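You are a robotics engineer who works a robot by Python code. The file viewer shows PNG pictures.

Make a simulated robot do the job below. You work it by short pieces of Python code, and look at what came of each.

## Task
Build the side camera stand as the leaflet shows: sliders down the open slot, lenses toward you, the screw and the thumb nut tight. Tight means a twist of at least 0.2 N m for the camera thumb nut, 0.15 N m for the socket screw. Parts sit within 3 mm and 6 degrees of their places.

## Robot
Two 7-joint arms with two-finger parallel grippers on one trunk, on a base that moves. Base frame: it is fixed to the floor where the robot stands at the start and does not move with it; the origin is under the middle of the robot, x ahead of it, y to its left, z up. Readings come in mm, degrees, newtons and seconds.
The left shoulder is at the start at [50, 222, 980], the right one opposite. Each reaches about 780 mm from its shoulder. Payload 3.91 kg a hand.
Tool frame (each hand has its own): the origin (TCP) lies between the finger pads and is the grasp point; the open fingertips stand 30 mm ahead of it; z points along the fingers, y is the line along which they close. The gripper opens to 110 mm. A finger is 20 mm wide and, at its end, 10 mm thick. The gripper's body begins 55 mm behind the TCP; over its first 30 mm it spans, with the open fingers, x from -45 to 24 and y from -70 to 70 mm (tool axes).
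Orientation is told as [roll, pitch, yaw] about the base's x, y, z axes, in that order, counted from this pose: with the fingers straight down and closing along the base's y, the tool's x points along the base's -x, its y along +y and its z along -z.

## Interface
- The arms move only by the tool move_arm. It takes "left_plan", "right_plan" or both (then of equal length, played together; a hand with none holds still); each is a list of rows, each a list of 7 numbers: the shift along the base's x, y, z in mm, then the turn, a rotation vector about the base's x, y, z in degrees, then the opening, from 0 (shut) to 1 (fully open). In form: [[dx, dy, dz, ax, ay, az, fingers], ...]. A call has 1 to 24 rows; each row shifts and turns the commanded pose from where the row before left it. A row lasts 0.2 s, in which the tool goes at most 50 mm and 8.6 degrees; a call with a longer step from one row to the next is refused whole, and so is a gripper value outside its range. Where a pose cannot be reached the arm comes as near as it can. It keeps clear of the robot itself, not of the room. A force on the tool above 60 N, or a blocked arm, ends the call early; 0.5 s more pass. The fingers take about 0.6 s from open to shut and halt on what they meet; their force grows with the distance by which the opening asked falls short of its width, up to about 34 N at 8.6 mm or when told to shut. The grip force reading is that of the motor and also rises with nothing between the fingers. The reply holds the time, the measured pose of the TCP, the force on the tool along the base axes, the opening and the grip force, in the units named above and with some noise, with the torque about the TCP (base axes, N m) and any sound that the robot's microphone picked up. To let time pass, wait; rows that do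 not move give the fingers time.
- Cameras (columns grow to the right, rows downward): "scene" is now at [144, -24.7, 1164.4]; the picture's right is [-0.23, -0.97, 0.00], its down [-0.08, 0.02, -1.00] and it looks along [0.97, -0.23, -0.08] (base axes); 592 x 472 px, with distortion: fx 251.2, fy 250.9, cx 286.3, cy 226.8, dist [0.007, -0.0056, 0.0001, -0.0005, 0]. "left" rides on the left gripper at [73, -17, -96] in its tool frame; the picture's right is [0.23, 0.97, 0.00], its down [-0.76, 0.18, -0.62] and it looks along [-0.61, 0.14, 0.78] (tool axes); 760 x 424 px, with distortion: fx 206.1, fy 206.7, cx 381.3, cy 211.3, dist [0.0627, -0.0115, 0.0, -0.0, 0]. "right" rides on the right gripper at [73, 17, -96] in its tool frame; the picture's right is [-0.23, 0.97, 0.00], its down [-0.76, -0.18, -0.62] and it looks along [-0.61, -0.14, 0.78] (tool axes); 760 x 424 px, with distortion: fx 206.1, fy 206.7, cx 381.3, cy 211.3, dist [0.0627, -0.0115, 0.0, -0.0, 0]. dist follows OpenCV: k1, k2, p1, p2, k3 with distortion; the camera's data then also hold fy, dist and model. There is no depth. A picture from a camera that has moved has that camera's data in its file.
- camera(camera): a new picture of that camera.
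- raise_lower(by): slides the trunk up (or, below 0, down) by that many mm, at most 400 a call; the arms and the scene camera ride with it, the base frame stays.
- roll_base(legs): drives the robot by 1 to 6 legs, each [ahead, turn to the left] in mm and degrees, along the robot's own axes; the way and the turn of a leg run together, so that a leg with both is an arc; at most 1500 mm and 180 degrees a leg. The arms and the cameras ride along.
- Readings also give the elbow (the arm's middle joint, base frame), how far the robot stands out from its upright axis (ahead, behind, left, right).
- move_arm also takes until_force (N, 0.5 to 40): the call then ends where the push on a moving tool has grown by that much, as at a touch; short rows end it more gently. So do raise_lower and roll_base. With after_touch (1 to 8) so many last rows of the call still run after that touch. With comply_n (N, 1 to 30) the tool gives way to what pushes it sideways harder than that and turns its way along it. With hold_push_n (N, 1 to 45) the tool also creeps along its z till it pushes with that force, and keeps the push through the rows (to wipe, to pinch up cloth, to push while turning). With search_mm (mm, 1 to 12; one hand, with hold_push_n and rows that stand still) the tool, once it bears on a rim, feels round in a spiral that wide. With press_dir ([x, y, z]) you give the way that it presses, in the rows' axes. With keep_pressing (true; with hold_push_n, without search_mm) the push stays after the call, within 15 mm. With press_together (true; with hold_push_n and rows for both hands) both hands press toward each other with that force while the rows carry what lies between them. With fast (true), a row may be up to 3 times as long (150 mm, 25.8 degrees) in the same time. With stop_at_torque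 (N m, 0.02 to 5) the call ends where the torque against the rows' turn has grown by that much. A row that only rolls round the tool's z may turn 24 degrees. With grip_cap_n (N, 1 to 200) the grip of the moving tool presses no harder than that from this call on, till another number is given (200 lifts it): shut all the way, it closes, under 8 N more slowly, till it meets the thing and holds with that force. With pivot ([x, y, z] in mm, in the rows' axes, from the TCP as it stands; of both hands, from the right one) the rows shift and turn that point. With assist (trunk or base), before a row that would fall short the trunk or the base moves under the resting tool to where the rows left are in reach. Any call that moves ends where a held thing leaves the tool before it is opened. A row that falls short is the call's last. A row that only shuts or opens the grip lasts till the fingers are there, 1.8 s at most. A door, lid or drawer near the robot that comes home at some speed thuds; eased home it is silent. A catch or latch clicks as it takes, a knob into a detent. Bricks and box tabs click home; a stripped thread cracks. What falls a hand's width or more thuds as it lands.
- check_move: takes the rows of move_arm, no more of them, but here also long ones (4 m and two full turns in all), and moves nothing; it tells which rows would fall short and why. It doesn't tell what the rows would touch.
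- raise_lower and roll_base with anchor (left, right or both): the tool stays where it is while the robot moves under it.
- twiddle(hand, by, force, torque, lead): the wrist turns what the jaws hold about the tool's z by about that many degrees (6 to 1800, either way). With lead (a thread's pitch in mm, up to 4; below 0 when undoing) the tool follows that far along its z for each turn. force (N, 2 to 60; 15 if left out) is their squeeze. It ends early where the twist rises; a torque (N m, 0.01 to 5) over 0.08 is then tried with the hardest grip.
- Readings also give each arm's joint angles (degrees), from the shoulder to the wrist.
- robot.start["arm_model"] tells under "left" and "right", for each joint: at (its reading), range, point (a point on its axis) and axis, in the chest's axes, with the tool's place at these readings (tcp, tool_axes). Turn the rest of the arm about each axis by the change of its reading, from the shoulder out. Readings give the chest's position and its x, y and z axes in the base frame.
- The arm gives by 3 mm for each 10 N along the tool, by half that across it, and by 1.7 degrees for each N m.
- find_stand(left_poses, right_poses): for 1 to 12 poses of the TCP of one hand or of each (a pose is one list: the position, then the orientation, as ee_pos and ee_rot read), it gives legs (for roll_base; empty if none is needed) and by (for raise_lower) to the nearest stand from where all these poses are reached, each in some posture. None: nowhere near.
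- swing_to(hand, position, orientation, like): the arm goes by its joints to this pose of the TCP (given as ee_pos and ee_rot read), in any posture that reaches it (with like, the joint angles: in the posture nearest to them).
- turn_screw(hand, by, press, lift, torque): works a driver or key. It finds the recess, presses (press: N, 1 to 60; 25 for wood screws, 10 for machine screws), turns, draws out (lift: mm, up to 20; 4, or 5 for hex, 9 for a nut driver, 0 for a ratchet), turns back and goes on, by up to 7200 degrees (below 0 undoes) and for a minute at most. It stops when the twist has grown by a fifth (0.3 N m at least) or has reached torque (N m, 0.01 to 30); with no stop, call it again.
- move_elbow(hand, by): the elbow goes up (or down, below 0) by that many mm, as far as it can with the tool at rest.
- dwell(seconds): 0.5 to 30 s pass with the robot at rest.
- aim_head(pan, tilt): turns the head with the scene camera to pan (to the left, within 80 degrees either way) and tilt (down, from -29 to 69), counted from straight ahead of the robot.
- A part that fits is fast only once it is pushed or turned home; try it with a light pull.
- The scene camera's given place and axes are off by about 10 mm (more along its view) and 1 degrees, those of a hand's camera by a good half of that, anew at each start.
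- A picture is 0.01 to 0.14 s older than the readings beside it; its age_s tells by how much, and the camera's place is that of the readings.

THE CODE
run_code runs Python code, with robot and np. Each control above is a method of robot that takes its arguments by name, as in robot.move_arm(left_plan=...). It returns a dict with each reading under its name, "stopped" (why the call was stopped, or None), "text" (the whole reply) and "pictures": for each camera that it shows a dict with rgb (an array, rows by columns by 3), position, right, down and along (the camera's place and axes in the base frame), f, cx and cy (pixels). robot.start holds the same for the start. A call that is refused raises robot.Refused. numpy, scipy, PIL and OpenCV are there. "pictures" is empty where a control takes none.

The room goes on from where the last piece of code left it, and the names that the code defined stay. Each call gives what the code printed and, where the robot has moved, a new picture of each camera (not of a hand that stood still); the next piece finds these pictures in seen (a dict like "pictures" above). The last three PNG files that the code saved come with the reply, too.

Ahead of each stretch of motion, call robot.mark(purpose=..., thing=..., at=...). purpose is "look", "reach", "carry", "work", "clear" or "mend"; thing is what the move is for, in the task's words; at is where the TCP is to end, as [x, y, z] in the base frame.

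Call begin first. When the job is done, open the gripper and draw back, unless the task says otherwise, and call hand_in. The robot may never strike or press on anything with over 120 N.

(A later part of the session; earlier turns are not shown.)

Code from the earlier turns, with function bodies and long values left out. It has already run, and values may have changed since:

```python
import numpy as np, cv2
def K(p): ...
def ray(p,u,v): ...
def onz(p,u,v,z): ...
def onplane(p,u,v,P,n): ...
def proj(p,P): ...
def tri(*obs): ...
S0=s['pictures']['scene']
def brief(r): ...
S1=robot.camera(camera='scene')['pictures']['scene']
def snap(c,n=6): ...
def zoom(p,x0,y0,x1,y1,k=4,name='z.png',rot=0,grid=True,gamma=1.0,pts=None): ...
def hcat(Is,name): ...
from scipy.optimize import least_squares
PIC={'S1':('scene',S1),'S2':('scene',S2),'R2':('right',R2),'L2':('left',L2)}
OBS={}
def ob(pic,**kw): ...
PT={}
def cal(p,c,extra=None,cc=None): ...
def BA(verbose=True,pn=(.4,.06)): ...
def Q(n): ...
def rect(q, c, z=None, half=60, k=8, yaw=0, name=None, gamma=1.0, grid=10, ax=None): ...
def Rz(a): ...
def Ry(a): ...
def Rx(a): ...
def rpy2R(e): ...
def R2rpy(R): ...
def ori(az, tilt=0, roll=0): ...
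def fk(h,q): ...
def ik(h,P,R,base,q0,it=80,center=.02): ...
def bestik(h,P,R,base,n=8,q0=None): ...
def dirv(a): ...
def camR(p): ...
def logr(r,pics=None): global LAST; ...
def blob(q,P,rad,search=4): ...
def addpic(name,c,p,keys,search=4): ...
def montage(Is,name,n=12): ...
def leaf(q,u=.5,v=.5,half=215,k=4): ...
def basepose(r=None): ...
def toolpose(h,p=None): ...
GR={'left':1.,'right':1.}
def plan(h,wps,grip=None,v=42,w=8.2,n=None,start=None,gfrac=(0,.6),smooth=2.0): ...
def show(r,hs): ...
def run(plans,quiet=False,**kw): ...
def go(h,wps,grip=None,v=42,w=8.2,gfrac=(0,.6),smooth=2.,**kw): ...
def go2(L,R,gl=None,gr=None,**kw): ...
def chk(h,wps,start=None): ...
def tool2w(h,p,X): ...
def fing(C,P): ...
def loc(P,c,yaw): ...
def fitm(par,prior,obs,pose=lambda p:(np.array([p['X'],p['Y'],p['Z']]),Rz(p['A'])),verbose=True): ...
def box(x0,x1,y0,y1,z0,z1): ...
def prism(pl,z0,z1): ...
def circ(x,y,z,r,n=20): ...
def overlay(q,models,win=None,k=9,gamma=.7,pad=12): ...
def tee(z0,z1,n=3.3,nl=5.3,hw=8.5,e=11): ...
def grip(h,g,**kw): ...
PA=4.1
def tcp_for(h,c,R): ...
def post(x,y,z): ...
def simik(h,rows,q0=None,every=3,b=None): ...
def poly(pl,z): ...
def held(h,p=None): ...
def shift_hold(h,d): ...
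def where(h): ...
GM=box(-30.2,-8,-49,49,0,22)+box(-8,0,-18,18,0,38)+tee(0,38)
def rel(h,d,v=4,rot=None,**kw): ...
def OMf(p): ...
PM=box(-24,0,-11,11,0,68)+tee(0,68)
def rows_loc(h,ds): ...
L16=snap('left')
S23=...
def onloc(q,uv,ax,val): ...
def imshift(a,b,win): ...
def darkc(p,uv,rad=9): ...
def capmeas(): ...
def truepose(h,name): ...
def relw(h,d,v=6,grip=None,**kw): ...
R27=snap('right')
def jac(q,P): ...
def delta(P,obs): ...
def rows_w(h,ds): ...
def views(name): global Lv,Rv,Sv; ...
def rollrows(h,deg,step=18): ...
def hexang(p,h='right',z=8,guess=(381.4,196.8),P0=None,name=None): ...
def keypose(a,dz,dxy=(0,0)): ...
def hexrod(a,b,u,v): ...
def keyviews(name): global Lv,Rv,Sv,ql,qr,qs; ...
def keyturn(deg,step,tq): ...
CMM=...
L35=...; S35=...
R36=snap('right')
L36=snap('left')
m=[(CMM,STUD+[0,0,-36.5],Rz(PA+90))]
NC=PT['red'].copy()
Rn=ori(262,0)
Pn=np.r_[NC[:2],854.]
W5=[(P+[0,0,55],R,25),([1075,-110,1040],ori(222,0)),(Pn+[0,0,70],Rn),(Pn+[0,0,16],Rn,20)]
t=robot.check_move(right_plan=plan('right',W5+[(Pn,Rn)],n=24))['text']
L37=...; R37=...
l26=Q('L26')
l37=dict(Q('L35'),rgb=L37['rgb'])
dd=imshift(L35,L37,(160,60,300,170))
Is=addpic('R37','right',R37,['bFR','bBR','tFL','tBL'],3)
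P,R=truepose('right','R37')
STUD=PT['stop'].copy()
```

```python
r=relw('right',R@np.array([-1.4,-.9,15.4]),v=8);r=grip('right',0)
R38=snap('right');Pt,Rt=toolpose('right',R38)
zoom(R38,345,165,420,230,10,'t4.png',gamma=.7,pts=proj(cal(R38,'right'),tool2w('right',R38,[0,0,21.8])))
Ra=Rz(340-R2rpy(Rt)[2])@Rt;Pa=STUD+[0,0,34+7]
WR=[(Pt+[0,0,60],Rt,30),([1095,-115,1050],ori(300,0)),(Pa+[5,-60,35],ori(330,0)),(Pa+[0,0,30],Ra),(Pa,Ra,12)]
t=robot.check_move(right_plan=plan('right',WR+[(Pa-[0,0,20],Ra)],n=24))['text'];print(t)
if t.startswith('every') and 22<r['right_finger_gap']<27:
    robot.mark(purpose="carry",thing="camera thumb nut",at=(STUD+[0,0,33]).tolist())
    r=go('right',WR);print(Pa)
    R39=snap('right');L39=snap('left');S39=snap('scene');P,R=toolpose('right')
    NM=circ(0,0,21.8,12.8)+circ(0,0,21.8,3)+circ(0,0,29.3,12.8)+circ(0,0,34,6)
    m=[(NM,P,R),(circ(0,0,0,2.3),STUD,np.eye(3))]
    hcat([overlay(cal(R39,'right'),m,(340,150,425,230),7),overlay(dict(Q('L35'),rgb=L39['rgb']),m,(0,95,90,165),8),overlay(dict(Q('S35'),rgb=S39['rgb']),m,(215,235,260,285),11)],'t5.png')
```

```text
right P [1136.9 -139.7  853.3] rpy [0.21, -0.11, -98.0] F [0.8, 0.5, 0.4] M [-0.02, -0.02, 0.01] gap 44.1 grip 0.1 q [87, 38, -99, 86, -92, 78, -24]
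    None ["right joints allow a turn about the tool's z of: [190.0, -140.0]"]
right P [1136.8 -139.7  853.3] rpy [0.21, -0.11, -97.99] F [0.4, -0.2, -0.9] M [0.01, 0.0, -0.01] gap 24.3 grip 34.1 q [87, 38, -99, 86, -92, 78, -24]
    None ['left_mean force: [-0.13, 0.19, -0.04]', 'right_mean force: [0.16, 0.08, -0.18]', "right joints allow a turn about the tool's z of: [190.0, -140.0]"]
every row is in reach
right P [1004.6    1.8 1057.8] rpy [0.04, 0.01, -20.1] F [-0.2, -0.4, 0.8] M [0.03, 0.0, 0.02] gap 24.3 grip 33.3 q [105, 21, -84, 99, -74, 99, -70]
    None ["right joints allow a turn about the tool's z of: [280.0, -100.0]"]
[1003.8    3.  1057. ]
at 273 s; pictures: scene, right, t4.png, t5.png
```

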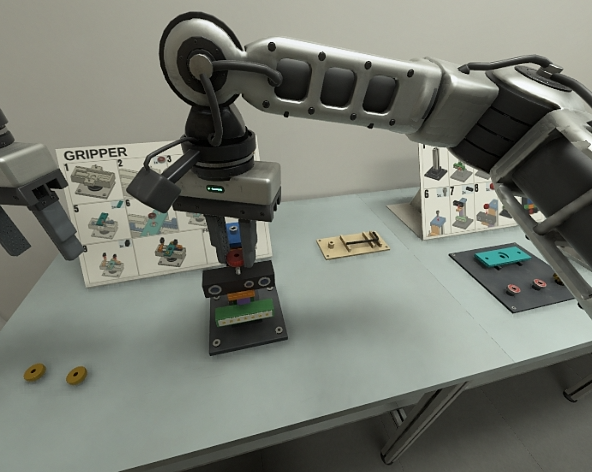

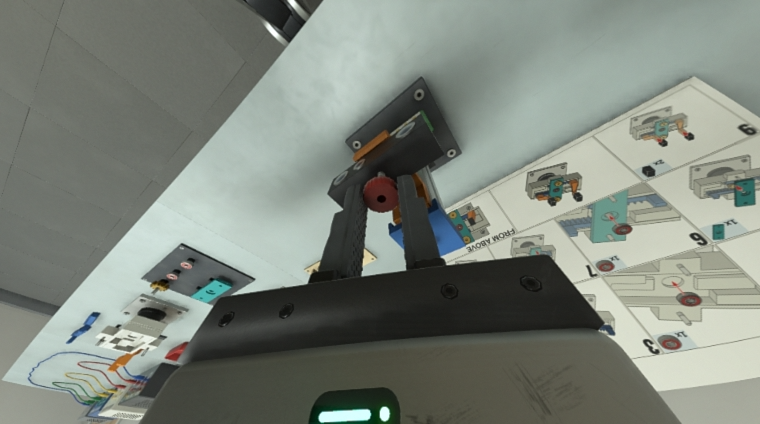

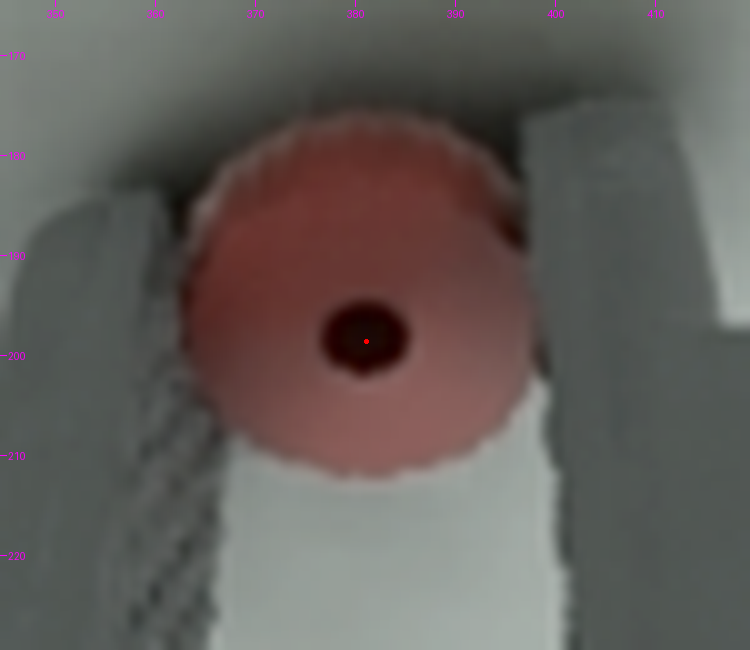

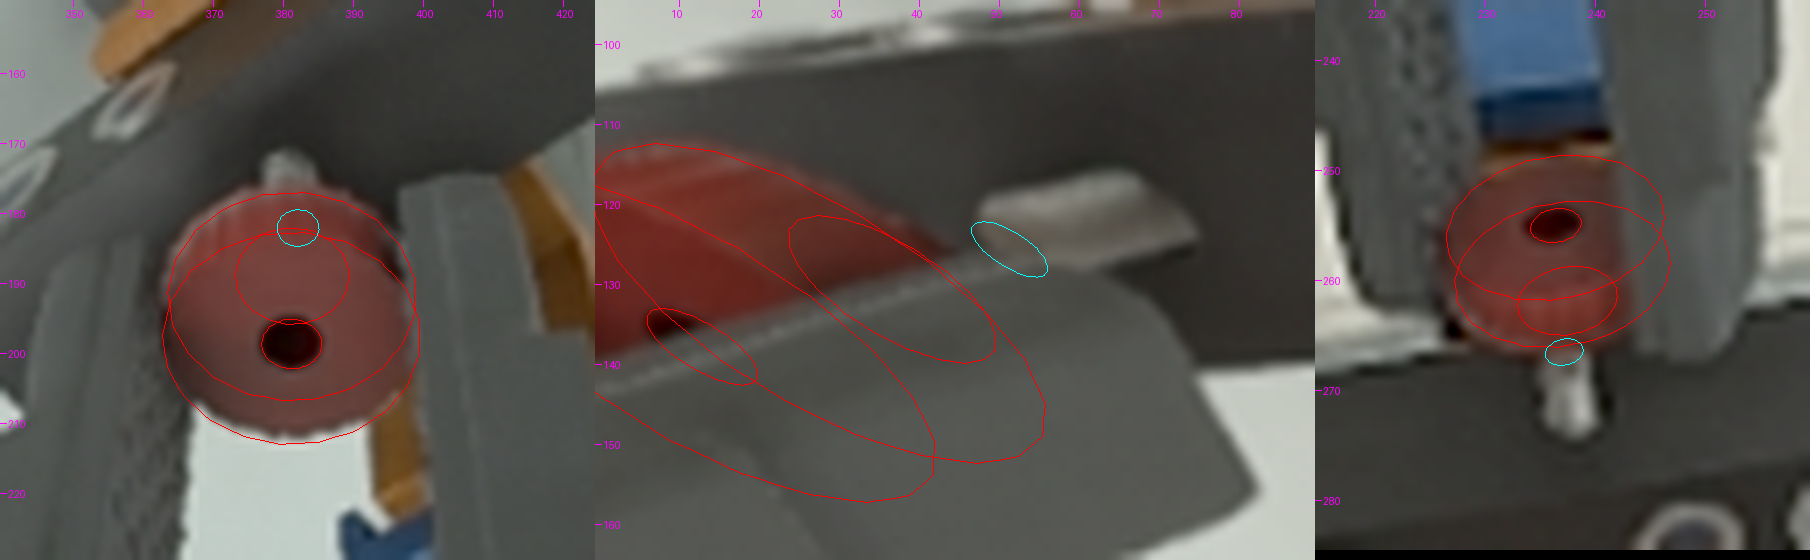

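```python
SB=STUD+[0,0,-9.8]
def delta2(P0,obs):
    def f(x):return np.concatenate([proj(q,P0+x)[0]-proj(q,P0)[0]-(np.array(a)-b) for q,a,b in obs])
    o=least_squares(f,[0,0,20.]);print(np.round(o.x,2).tolist(),np.round(o.fun,2).tolist());return o.x
d=delta2(SB,[(cal(R39,'right'),(381.0,198.3),(380.8,174.4)),(Q('S35'),(236.0,255.0),(237.8,272.3)),(Q('L35'),(13.2,137.2),(67.8,120.9))])
if np.hypot(*d[:2])<3:
    gap=d[2]-9.8-12.2;print('gap',gap)
    r=run({'right':rows_w('right',[(-d[0],-d[1],-2),(0,0,-(gap-4)/2),(0,0,-(gap-4)/2)]+[(0,0,-.8)]*10)},until_force=2.5)
def nutviews(name):
    global Rv,Lv,Sv
    Rv=snap('right',4);Lv=snap('left',4);Sv=snap('scene',4)
    hcat([zoom(Rv,340,150,425,230,7,None,gamma=.7),zoom(Lv,0,90,110,165,7,None,gamma=.7),zoom(Sv,213,235,263,290,10,None,gamma=.7)],name)
nutviews('t6.png')
```

```text
[0.92, -0.73, 30.3] [-0.36, -0.73, -0.22, 0.34, -0.12, 0.86]
gap 8.301440334015926
right P [1004.     3.2 1046.4] rpy [0.01, -0.07, -19.93] F [0.3, -0.1, 0.8] M [0.02, -0.01, -0.01] gap 24.3 grip 33.4 q [104, 21, -84, 100, -75, 98, -69]
    stopped in row 13 (right hand): the force on the tool changed by as much as was asked; the commanded pose now lies on the row's line, as far along as the tool got ["right joints allow a turn about the tool's z of: [280.0, -100.0]", "stopped in row 13 (right hand): the force on the tool changed by as much as was asked; the commanded pose now lies on the row's line, as far along as the tool got"]
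at 276 s; pictures: scene, right, t6.png
```

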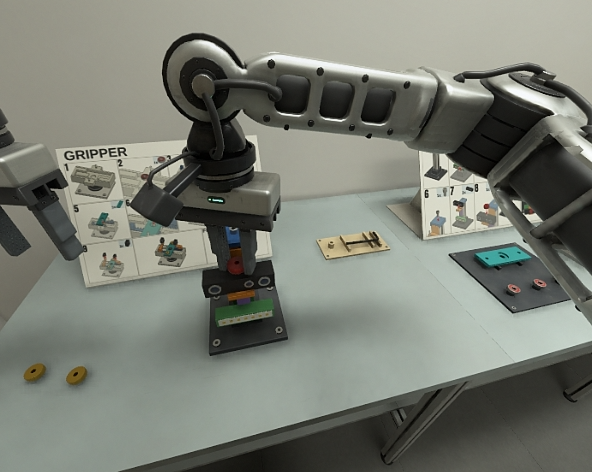

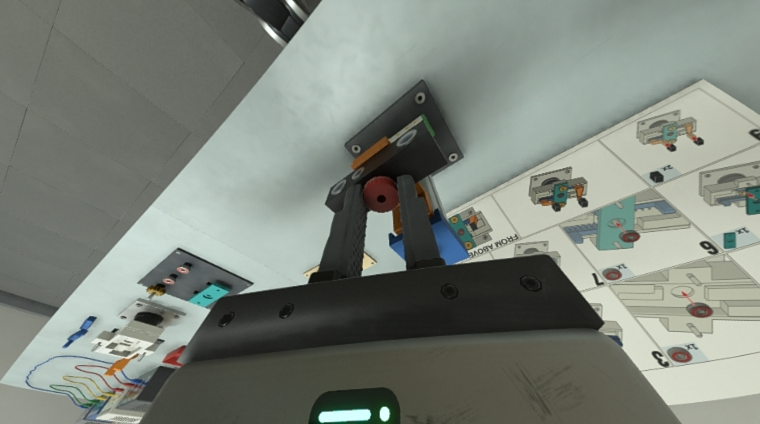

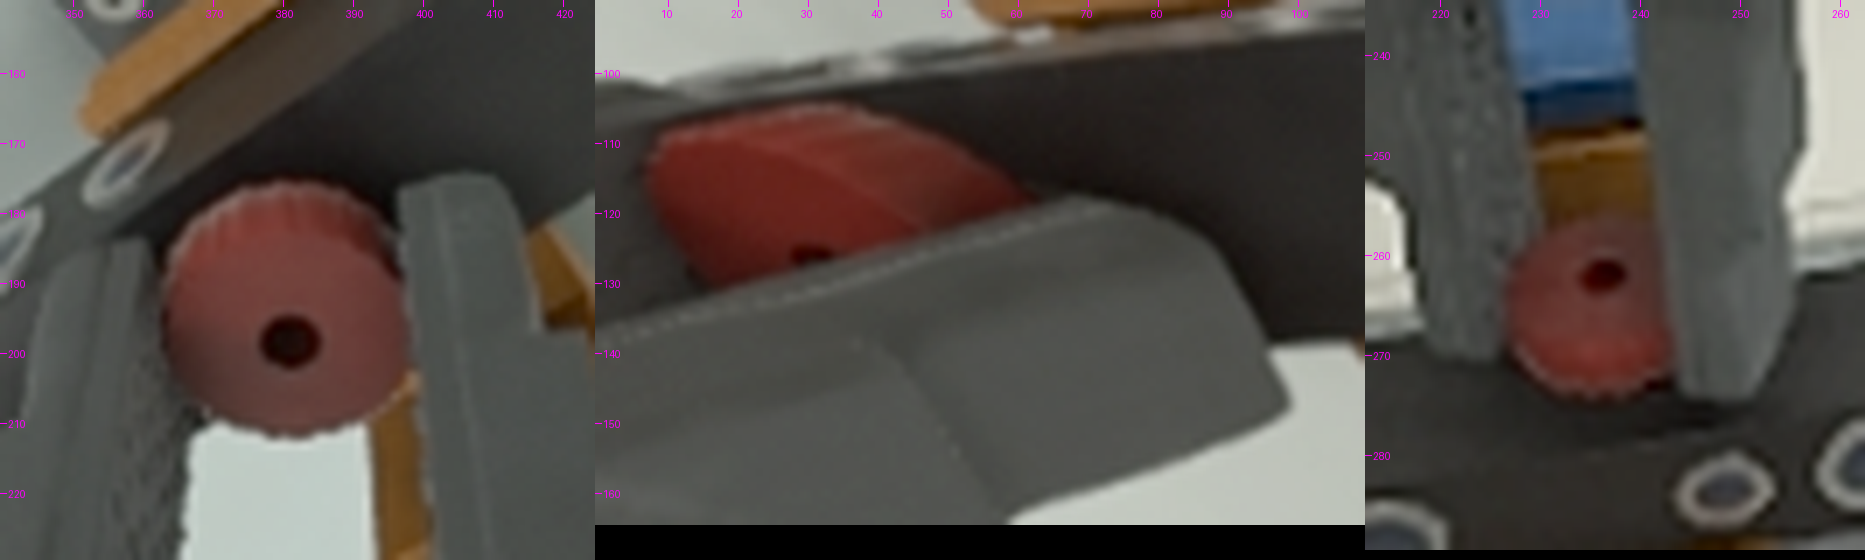

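```python
robot.mark(purpose="work",thing="camera thumb nut",at=(STUD+[0,0,24]).tolist())
r=run({'right':rollrows('right',198)},hold_push_n=3,stop_at_torque=.12)
r=run({'right':rows_w('right',[(0,0,.6)]*6)},until_force=5)
nutviews('t7.png')
```

```text
right P [1002.1    2.9 1045.2] rpy [-0.08, -0.12, 141.95] F [-2.6, 0.3, 2.6] M [-0.02, 0.01, 0.01] gap 24.3 grip 33.5 q [118, 20, -101, 100, -64, 85, 124]
    None ["right joints allow a turn about the tool's z of: [80.0, -300.0]"]
right P [1003.2    3.4 1048. ] rpy [-0.15, -0.18, 141.9] F [-0.5, 0.3, -1.2] M [0.01, 0.04, 0.01] gap 24.3 grip 33.7 q [118, 20, -101, 100, -64, 85, 124]
    None ["right joints allow a turn about the tool's z of: [80.0, -300.0]"]
at 280 s; pictures: scene, right, t7.png
```

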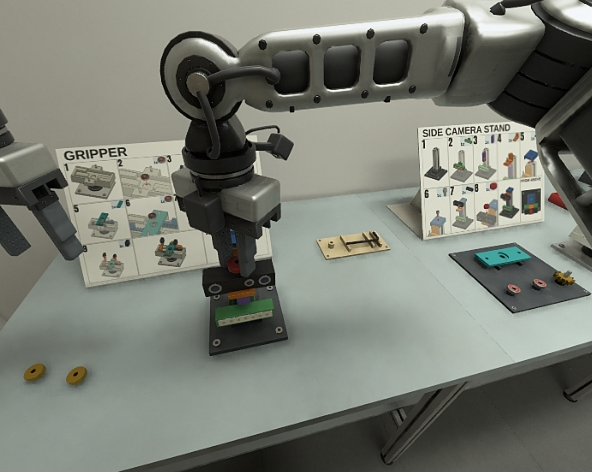

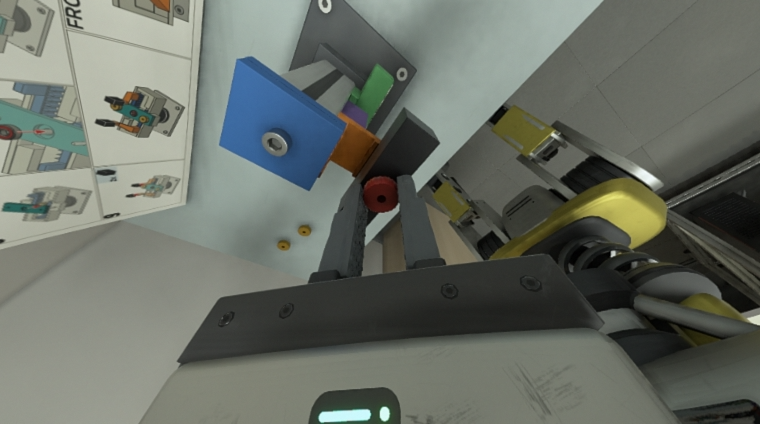

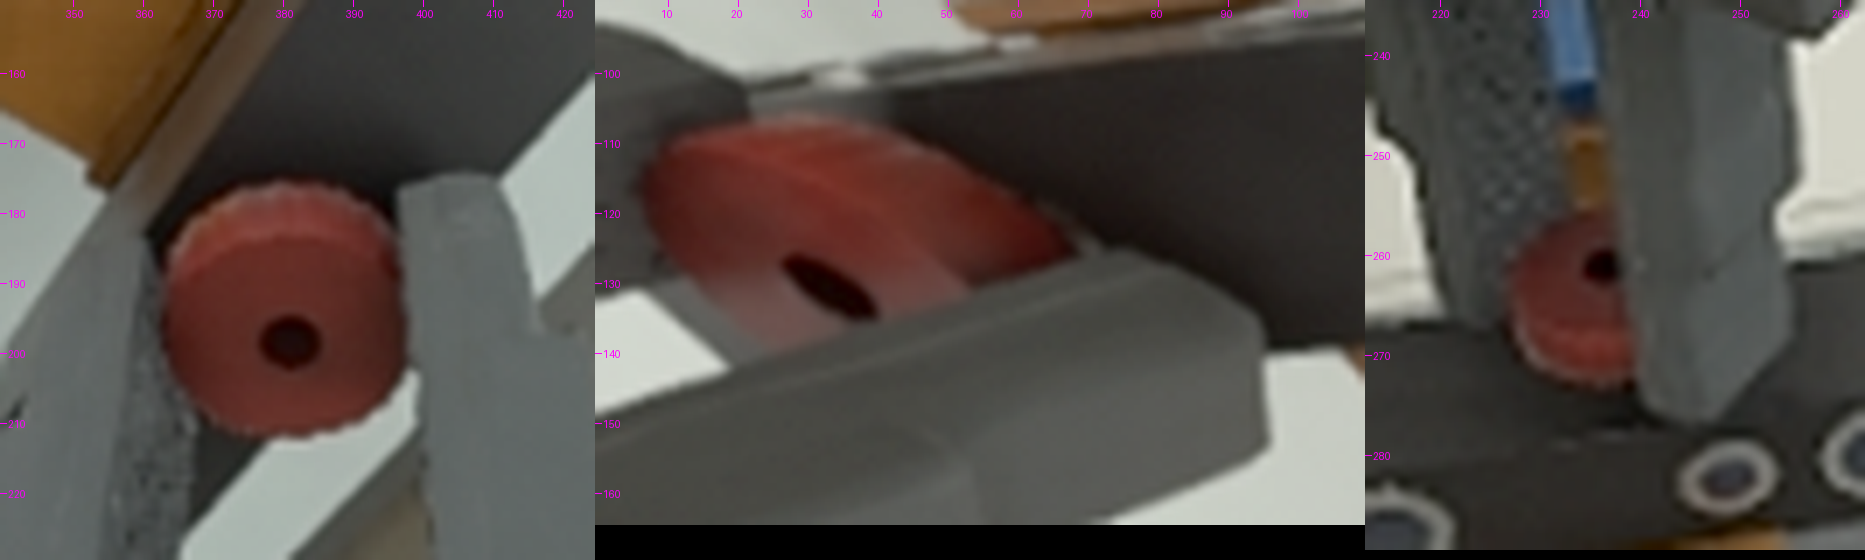

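```python
r=run({'right':rows_w('right',[(-.2,0,-1),(0,0,-1),(0,0,-1)])})
r=robot.twiddle(hand='right',by=1800,force=15,lead=1.0,torque=.3);logr(r);show(r,['right']);GR['right']=r['right_finger_gap']/110
nutviews('t8.png')
```

```text
right P [1003.     3.7 1045.9] rpy [-0.22, -0.08, 141.91] F [-0.9, 0.2, 1.0] M [-0.03, -0.04, -0.02] gap 24.3 grip 33.8 q [118, 20, -101, 100, -64, 85, 124]
    None ["right joints allow a turn about the tool's z of: [80.0, -300.0]"]
right P [1003.2    4.  1046.2] rpy [0.18, 0.07, 152.7] F [-0.1, 0.1, 0.2] M [-0.03, 0.01, 0.02] gap 39.4 grip 0.1 q [120, 19, -103, 100, -63, 84, 112]
    the twist at the wrist rose to the torque asked for ['left_mean force: [-0.28, 0.29, -0.34]', 'right_mean force: [-0.09, -0.82, -0.17]', 'fingers rolled: 1250.0', 'strokes: 10', 'stopped: the twist at the wrist rose to the torque asked for']
at 342 s; pictures: scene, right, t8.png
```

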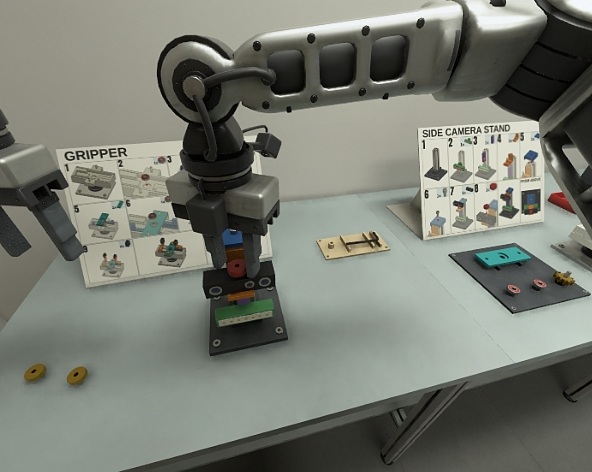

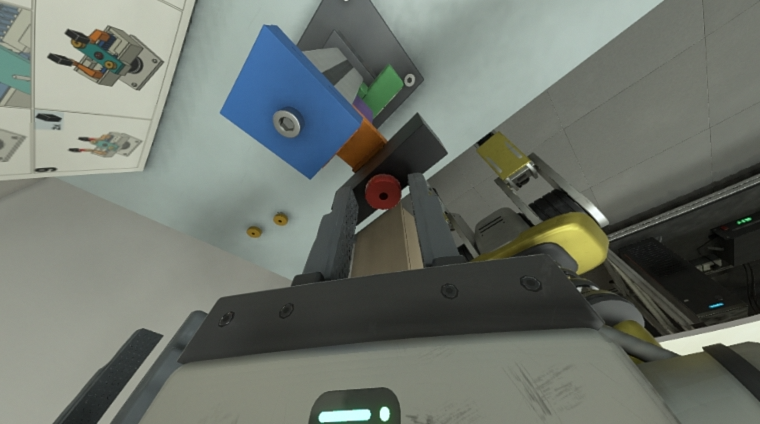

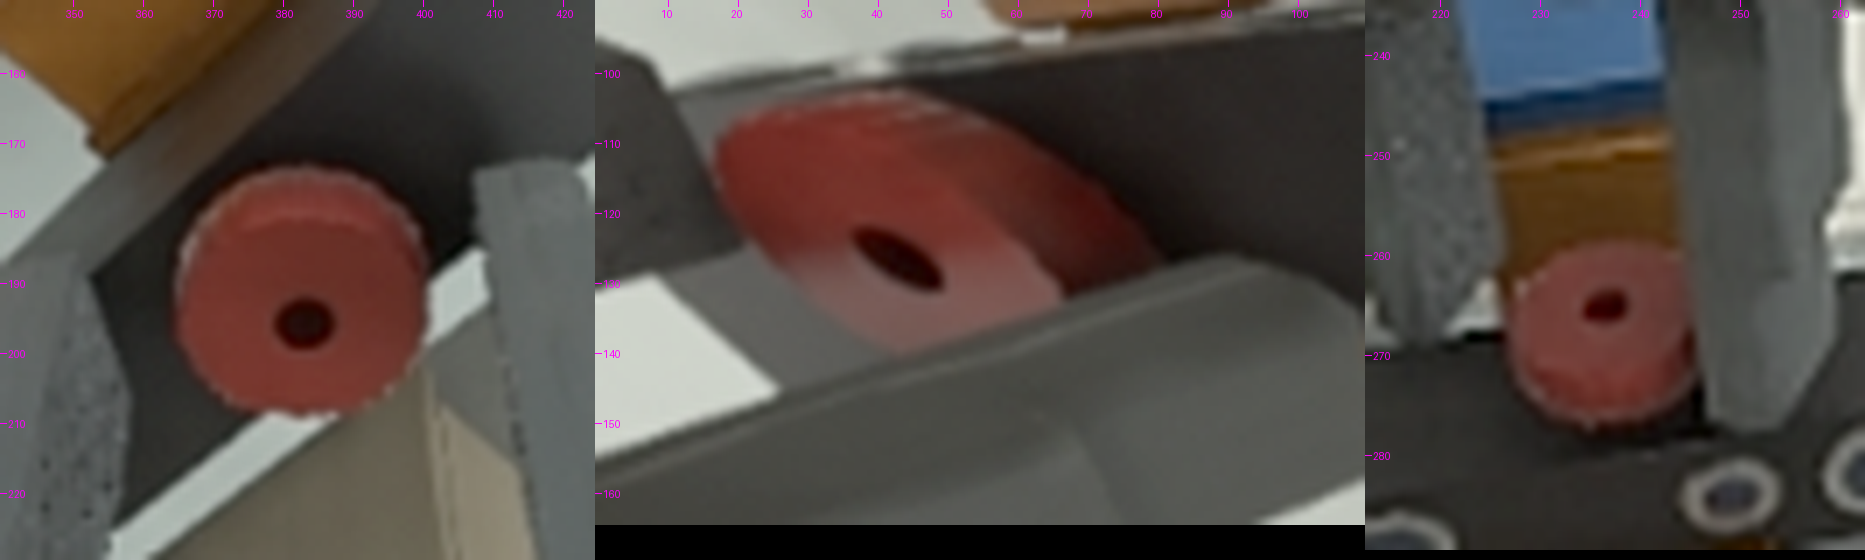

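```python
dl=imshift(L35,Lv,(230,60,310,170));ds=imshift(S35,Sv,(200,305,300,360));print(dl,ds)
X,e=tri((Q('L35'),*(np.array((43.1,126.5))-dl)),(Q('S35'),*(np.array((236.4,265.0))-ds)));print(loc(X,PT['hole'],PA),e)
X2,e=tri((Q('L35'),*(np.array((43.1,126.5))-dl)),(Q('S35'),*(np.array((236.4,265.0))-ds)),(cal(Rv,'right'),383,195.8));print(loc(X2,PT['hole'],PA),e)
m=[(CMM,STUD+[0,0,-35],Rz(PA+90))]
hcat([overlay(dict(Q('L35'),rgb=Lv['rgb']),m,(0,70,200,240),5),overlay(dict(Q('S35'),rgb=Sv['rgb']),m,(195,215,285,330),8)],'u1.png')
hcat([zoom(L16,235,108,272,142,14,None,gamma=.7),zoom(S1,260,192,280,208,25,None),zoom(S0,252,284,272,300,25,None)],'u2.png')
```

```text
[-0.3 -0. ] [0.1 0.2]
[-70.    0.7   4.3] [0.1, 0.1]
[-70.4   0.6   4.5] [0.5, 0.2, 0.6]
at 342 s; pictures: u1.png, u2.png
```

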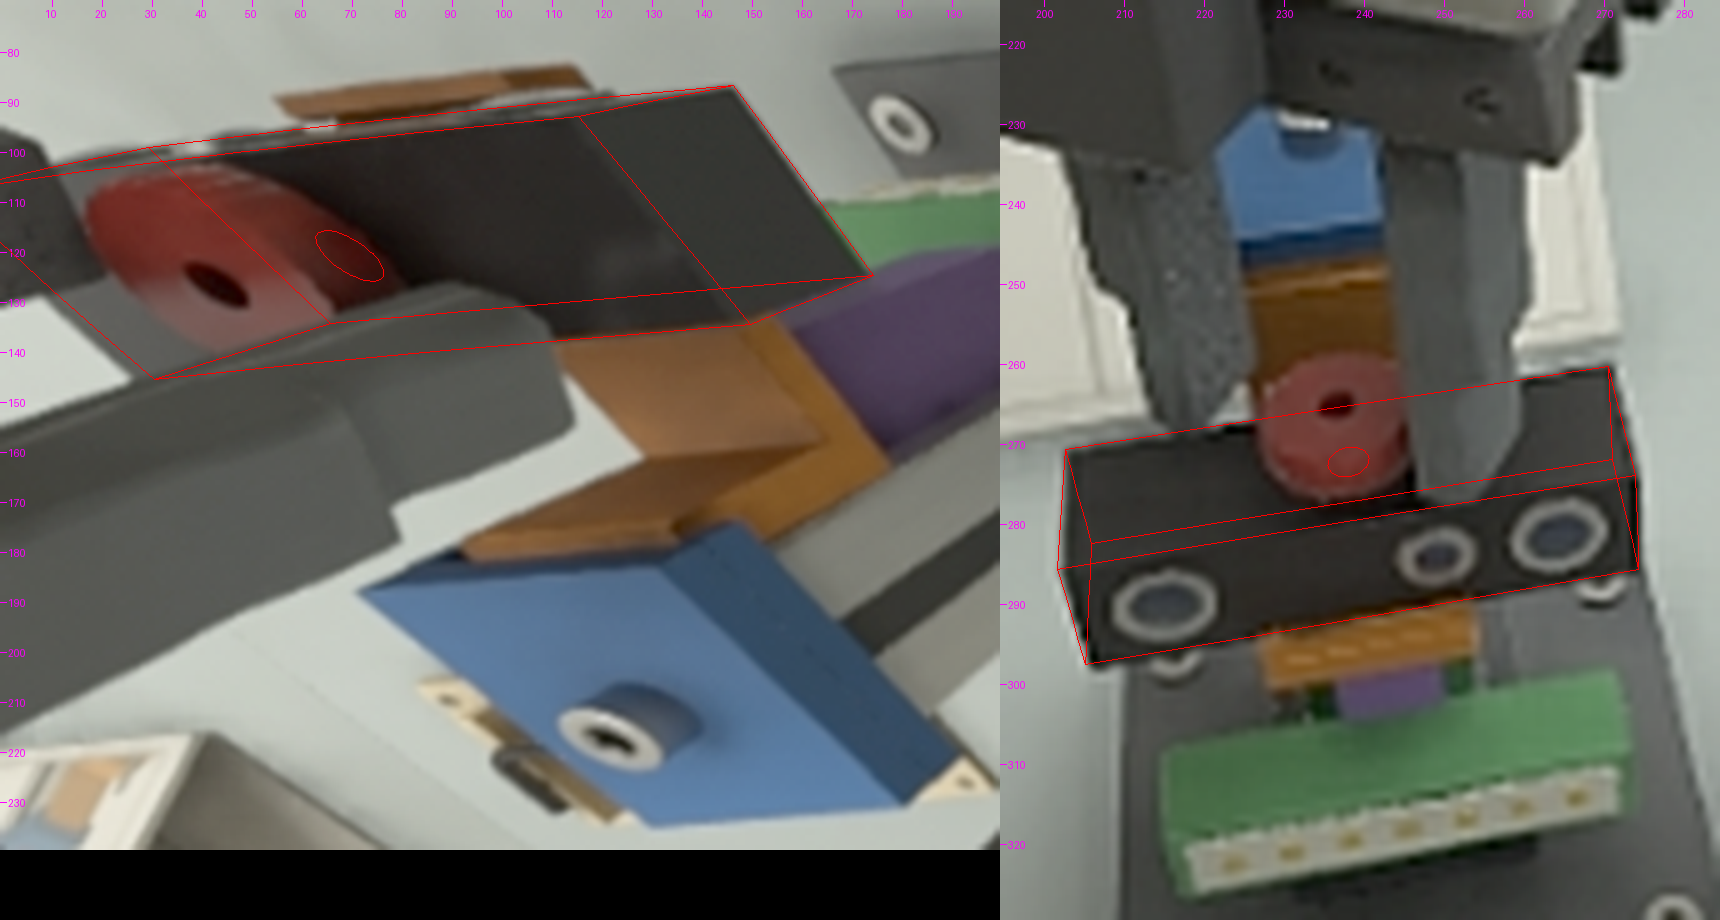

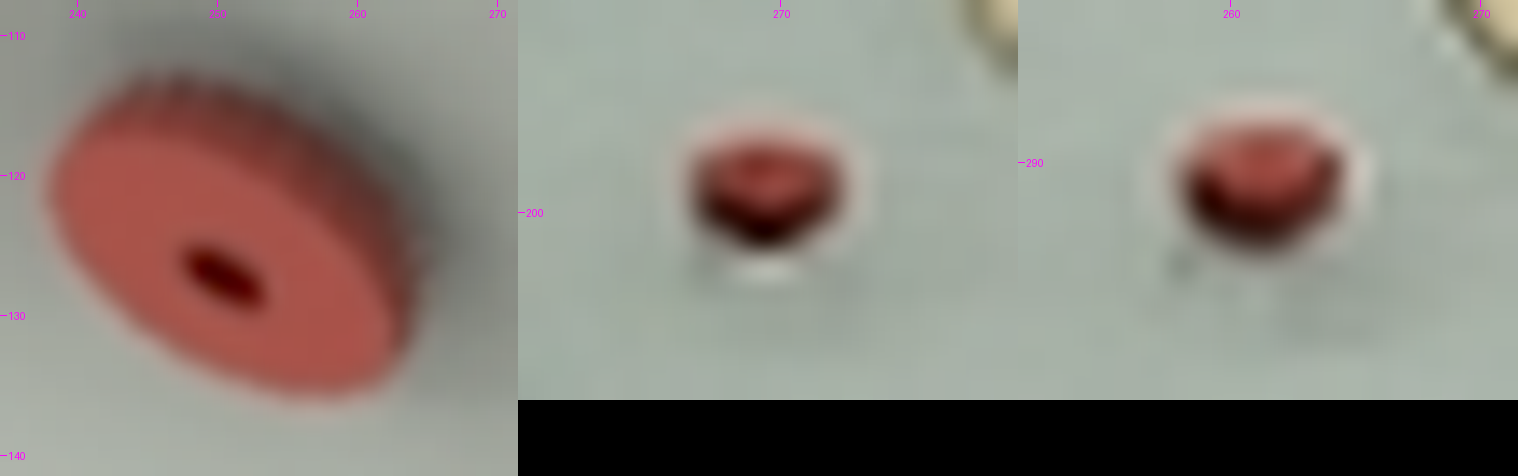

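```python
P,R=toolpose('right',Rv);h=onz(cal(Rv,'right'),383,195.8,PT['hole'][2]+4.3);print(h-P)
r=relw('right',[(h-P)[0],(h-P)[1],-4],v=3,quiet=True)
r=grip('right',0)
r=run({'right':rollrows('right',30,1.25)},stop_at_torque=.28)
nutviews('t9.png')
```

```text
[ -1.2  -0.8 -26. ]
right P [1002.7    2.5 1042.4] rpy [0.21, 0.08, 152.68] F [0.4, -0.1, -0.6] M [0.01, -0.01, -0.02] gap 24.2 grip 33.5 q [120, 20, -103, 101, -63, 83, 113]
    None ['left_mean force: [-0.17, -0.01, -0.27]', 'right_mean force: [0.31, 0.07, -0.19]', "right joints allow a turn about the tool's z of: [90.0, -290.0]"]
right P [1003.     2.8 1041.9] rpy [0.05, -0.17, 150.73] F [0.3, -0.6, -0.4] M [0.02, -0.01, 0.01] gap 24.2 grip 33.6 q [120, 20, -103, 100, -63, 83, 114]
    stopped in row 4 (right hand): the torque grew by the amount asked; the commanded pose is now the measured one ["right joints allow a turn about the tool's z of: [90.0, -290.0]", 'stopped in row 4 (right hand): the torque grew by the amount asked; the commanded pose is now the measured one']
at 345 s; pictures: scene, right, t9.png
```

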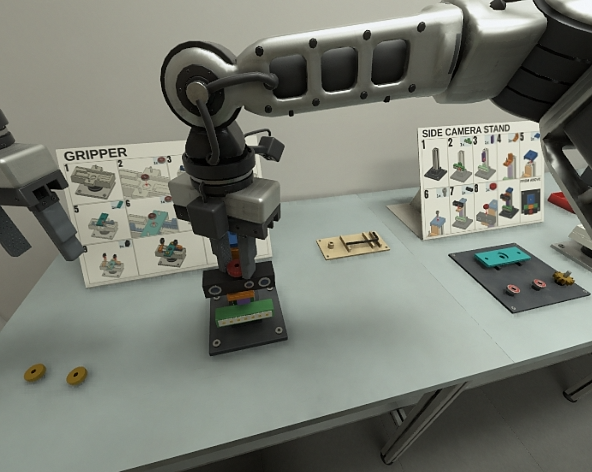

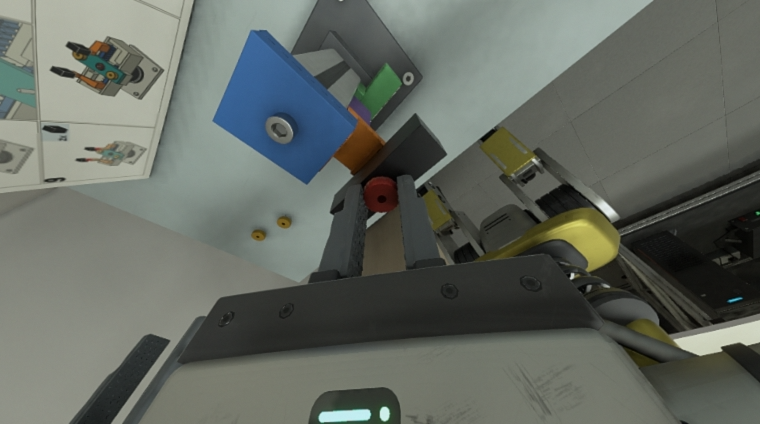

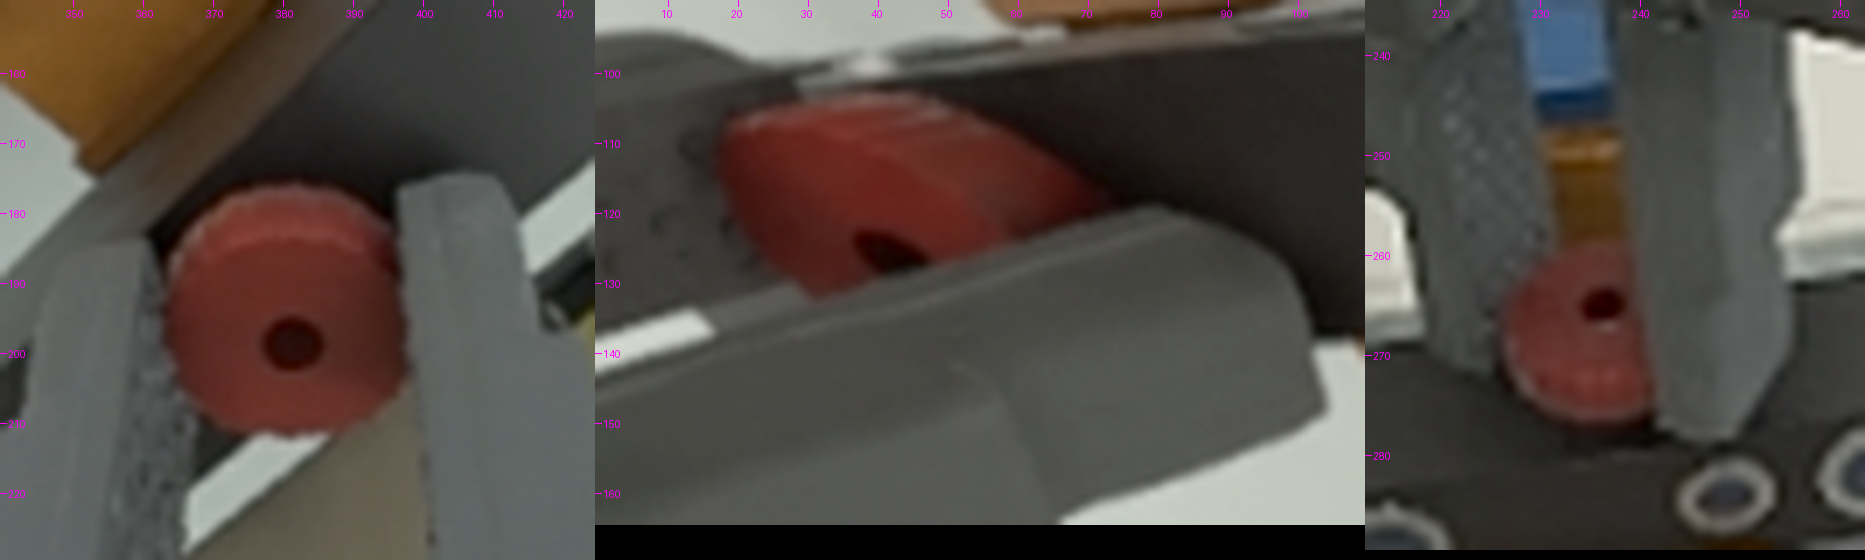

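```python
P,R=toolpose('right');PE=[1045,-215,1075]
W6=[(P+[0,0,45],R,20),(PE,ori(165,0))]
t=robot.check_move(right_plan=plan('right',W6,n=24))['text'];print(t)
if t.startswith('every'):
    robot.mark(purpose="clear",thing="camera thumb nut",at=PE)
    r=grip('right',.36,quiet=True)
    r=go('right',W6,.6,gfrac=(.4,.9))
    R40=snap('right');L40=snap('left');S40=snap('scene')
    Is=addpic('R40','right',R40,['bFR','bBR','bBL'],4)
    FM=[(GM,post(-20.5,0,-151),Rz(PA)),(PM,post(-20.5,0,-112),Rz(PA)),(OMf(dict(t=8,W=18,H=39,L=68,S=48.7,SH=42)),post(-20.5,0,-42.7),Rz(PA)),(box(-26.7,26.7,-24.3,24.3,-7,7.5),post(0,0,0),Rz(PA)),(box(-14,14,-47.5,47.5,0,25),post(-69.2,0,-35),Rz(PA))]
    hcat([overlay(cal(R40,'right'),FM,k=950,pad=8),overlay(cal(R40,'right'),[],(0,110,290,300),3)],'f1.png')
    hcat([overlay(dict(Q('S35'),rgb=S40['rgb']),[],(190,210,300,360),7),leaf(cal(S23,'scene'),.8,.25,105,5)],'f2.png')
    hcat([overlay(dict(Q('L35'),rgb=L40['rgb']),FM,(0,65,270,245),5),zoom(S40,310,220,400,268,6,None)],'f3.png')
```

```text
every row is in reach
right P [1044.3 -215.9 1076.6] rpy [-0.27, -0.24, 164.78] F [0.0, 0.1, -0.1] M [0.02, -0.02, 0.01] gap 66.3 grip 0.1 q [123, 57, -103, 108, -68, 99, 76]
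    None ["right joints allow a turn about the tool's z of: [100.0, -250.0]"]
at 348 s; pictures: scene, right, f1.png, f2.png, f3.png
```

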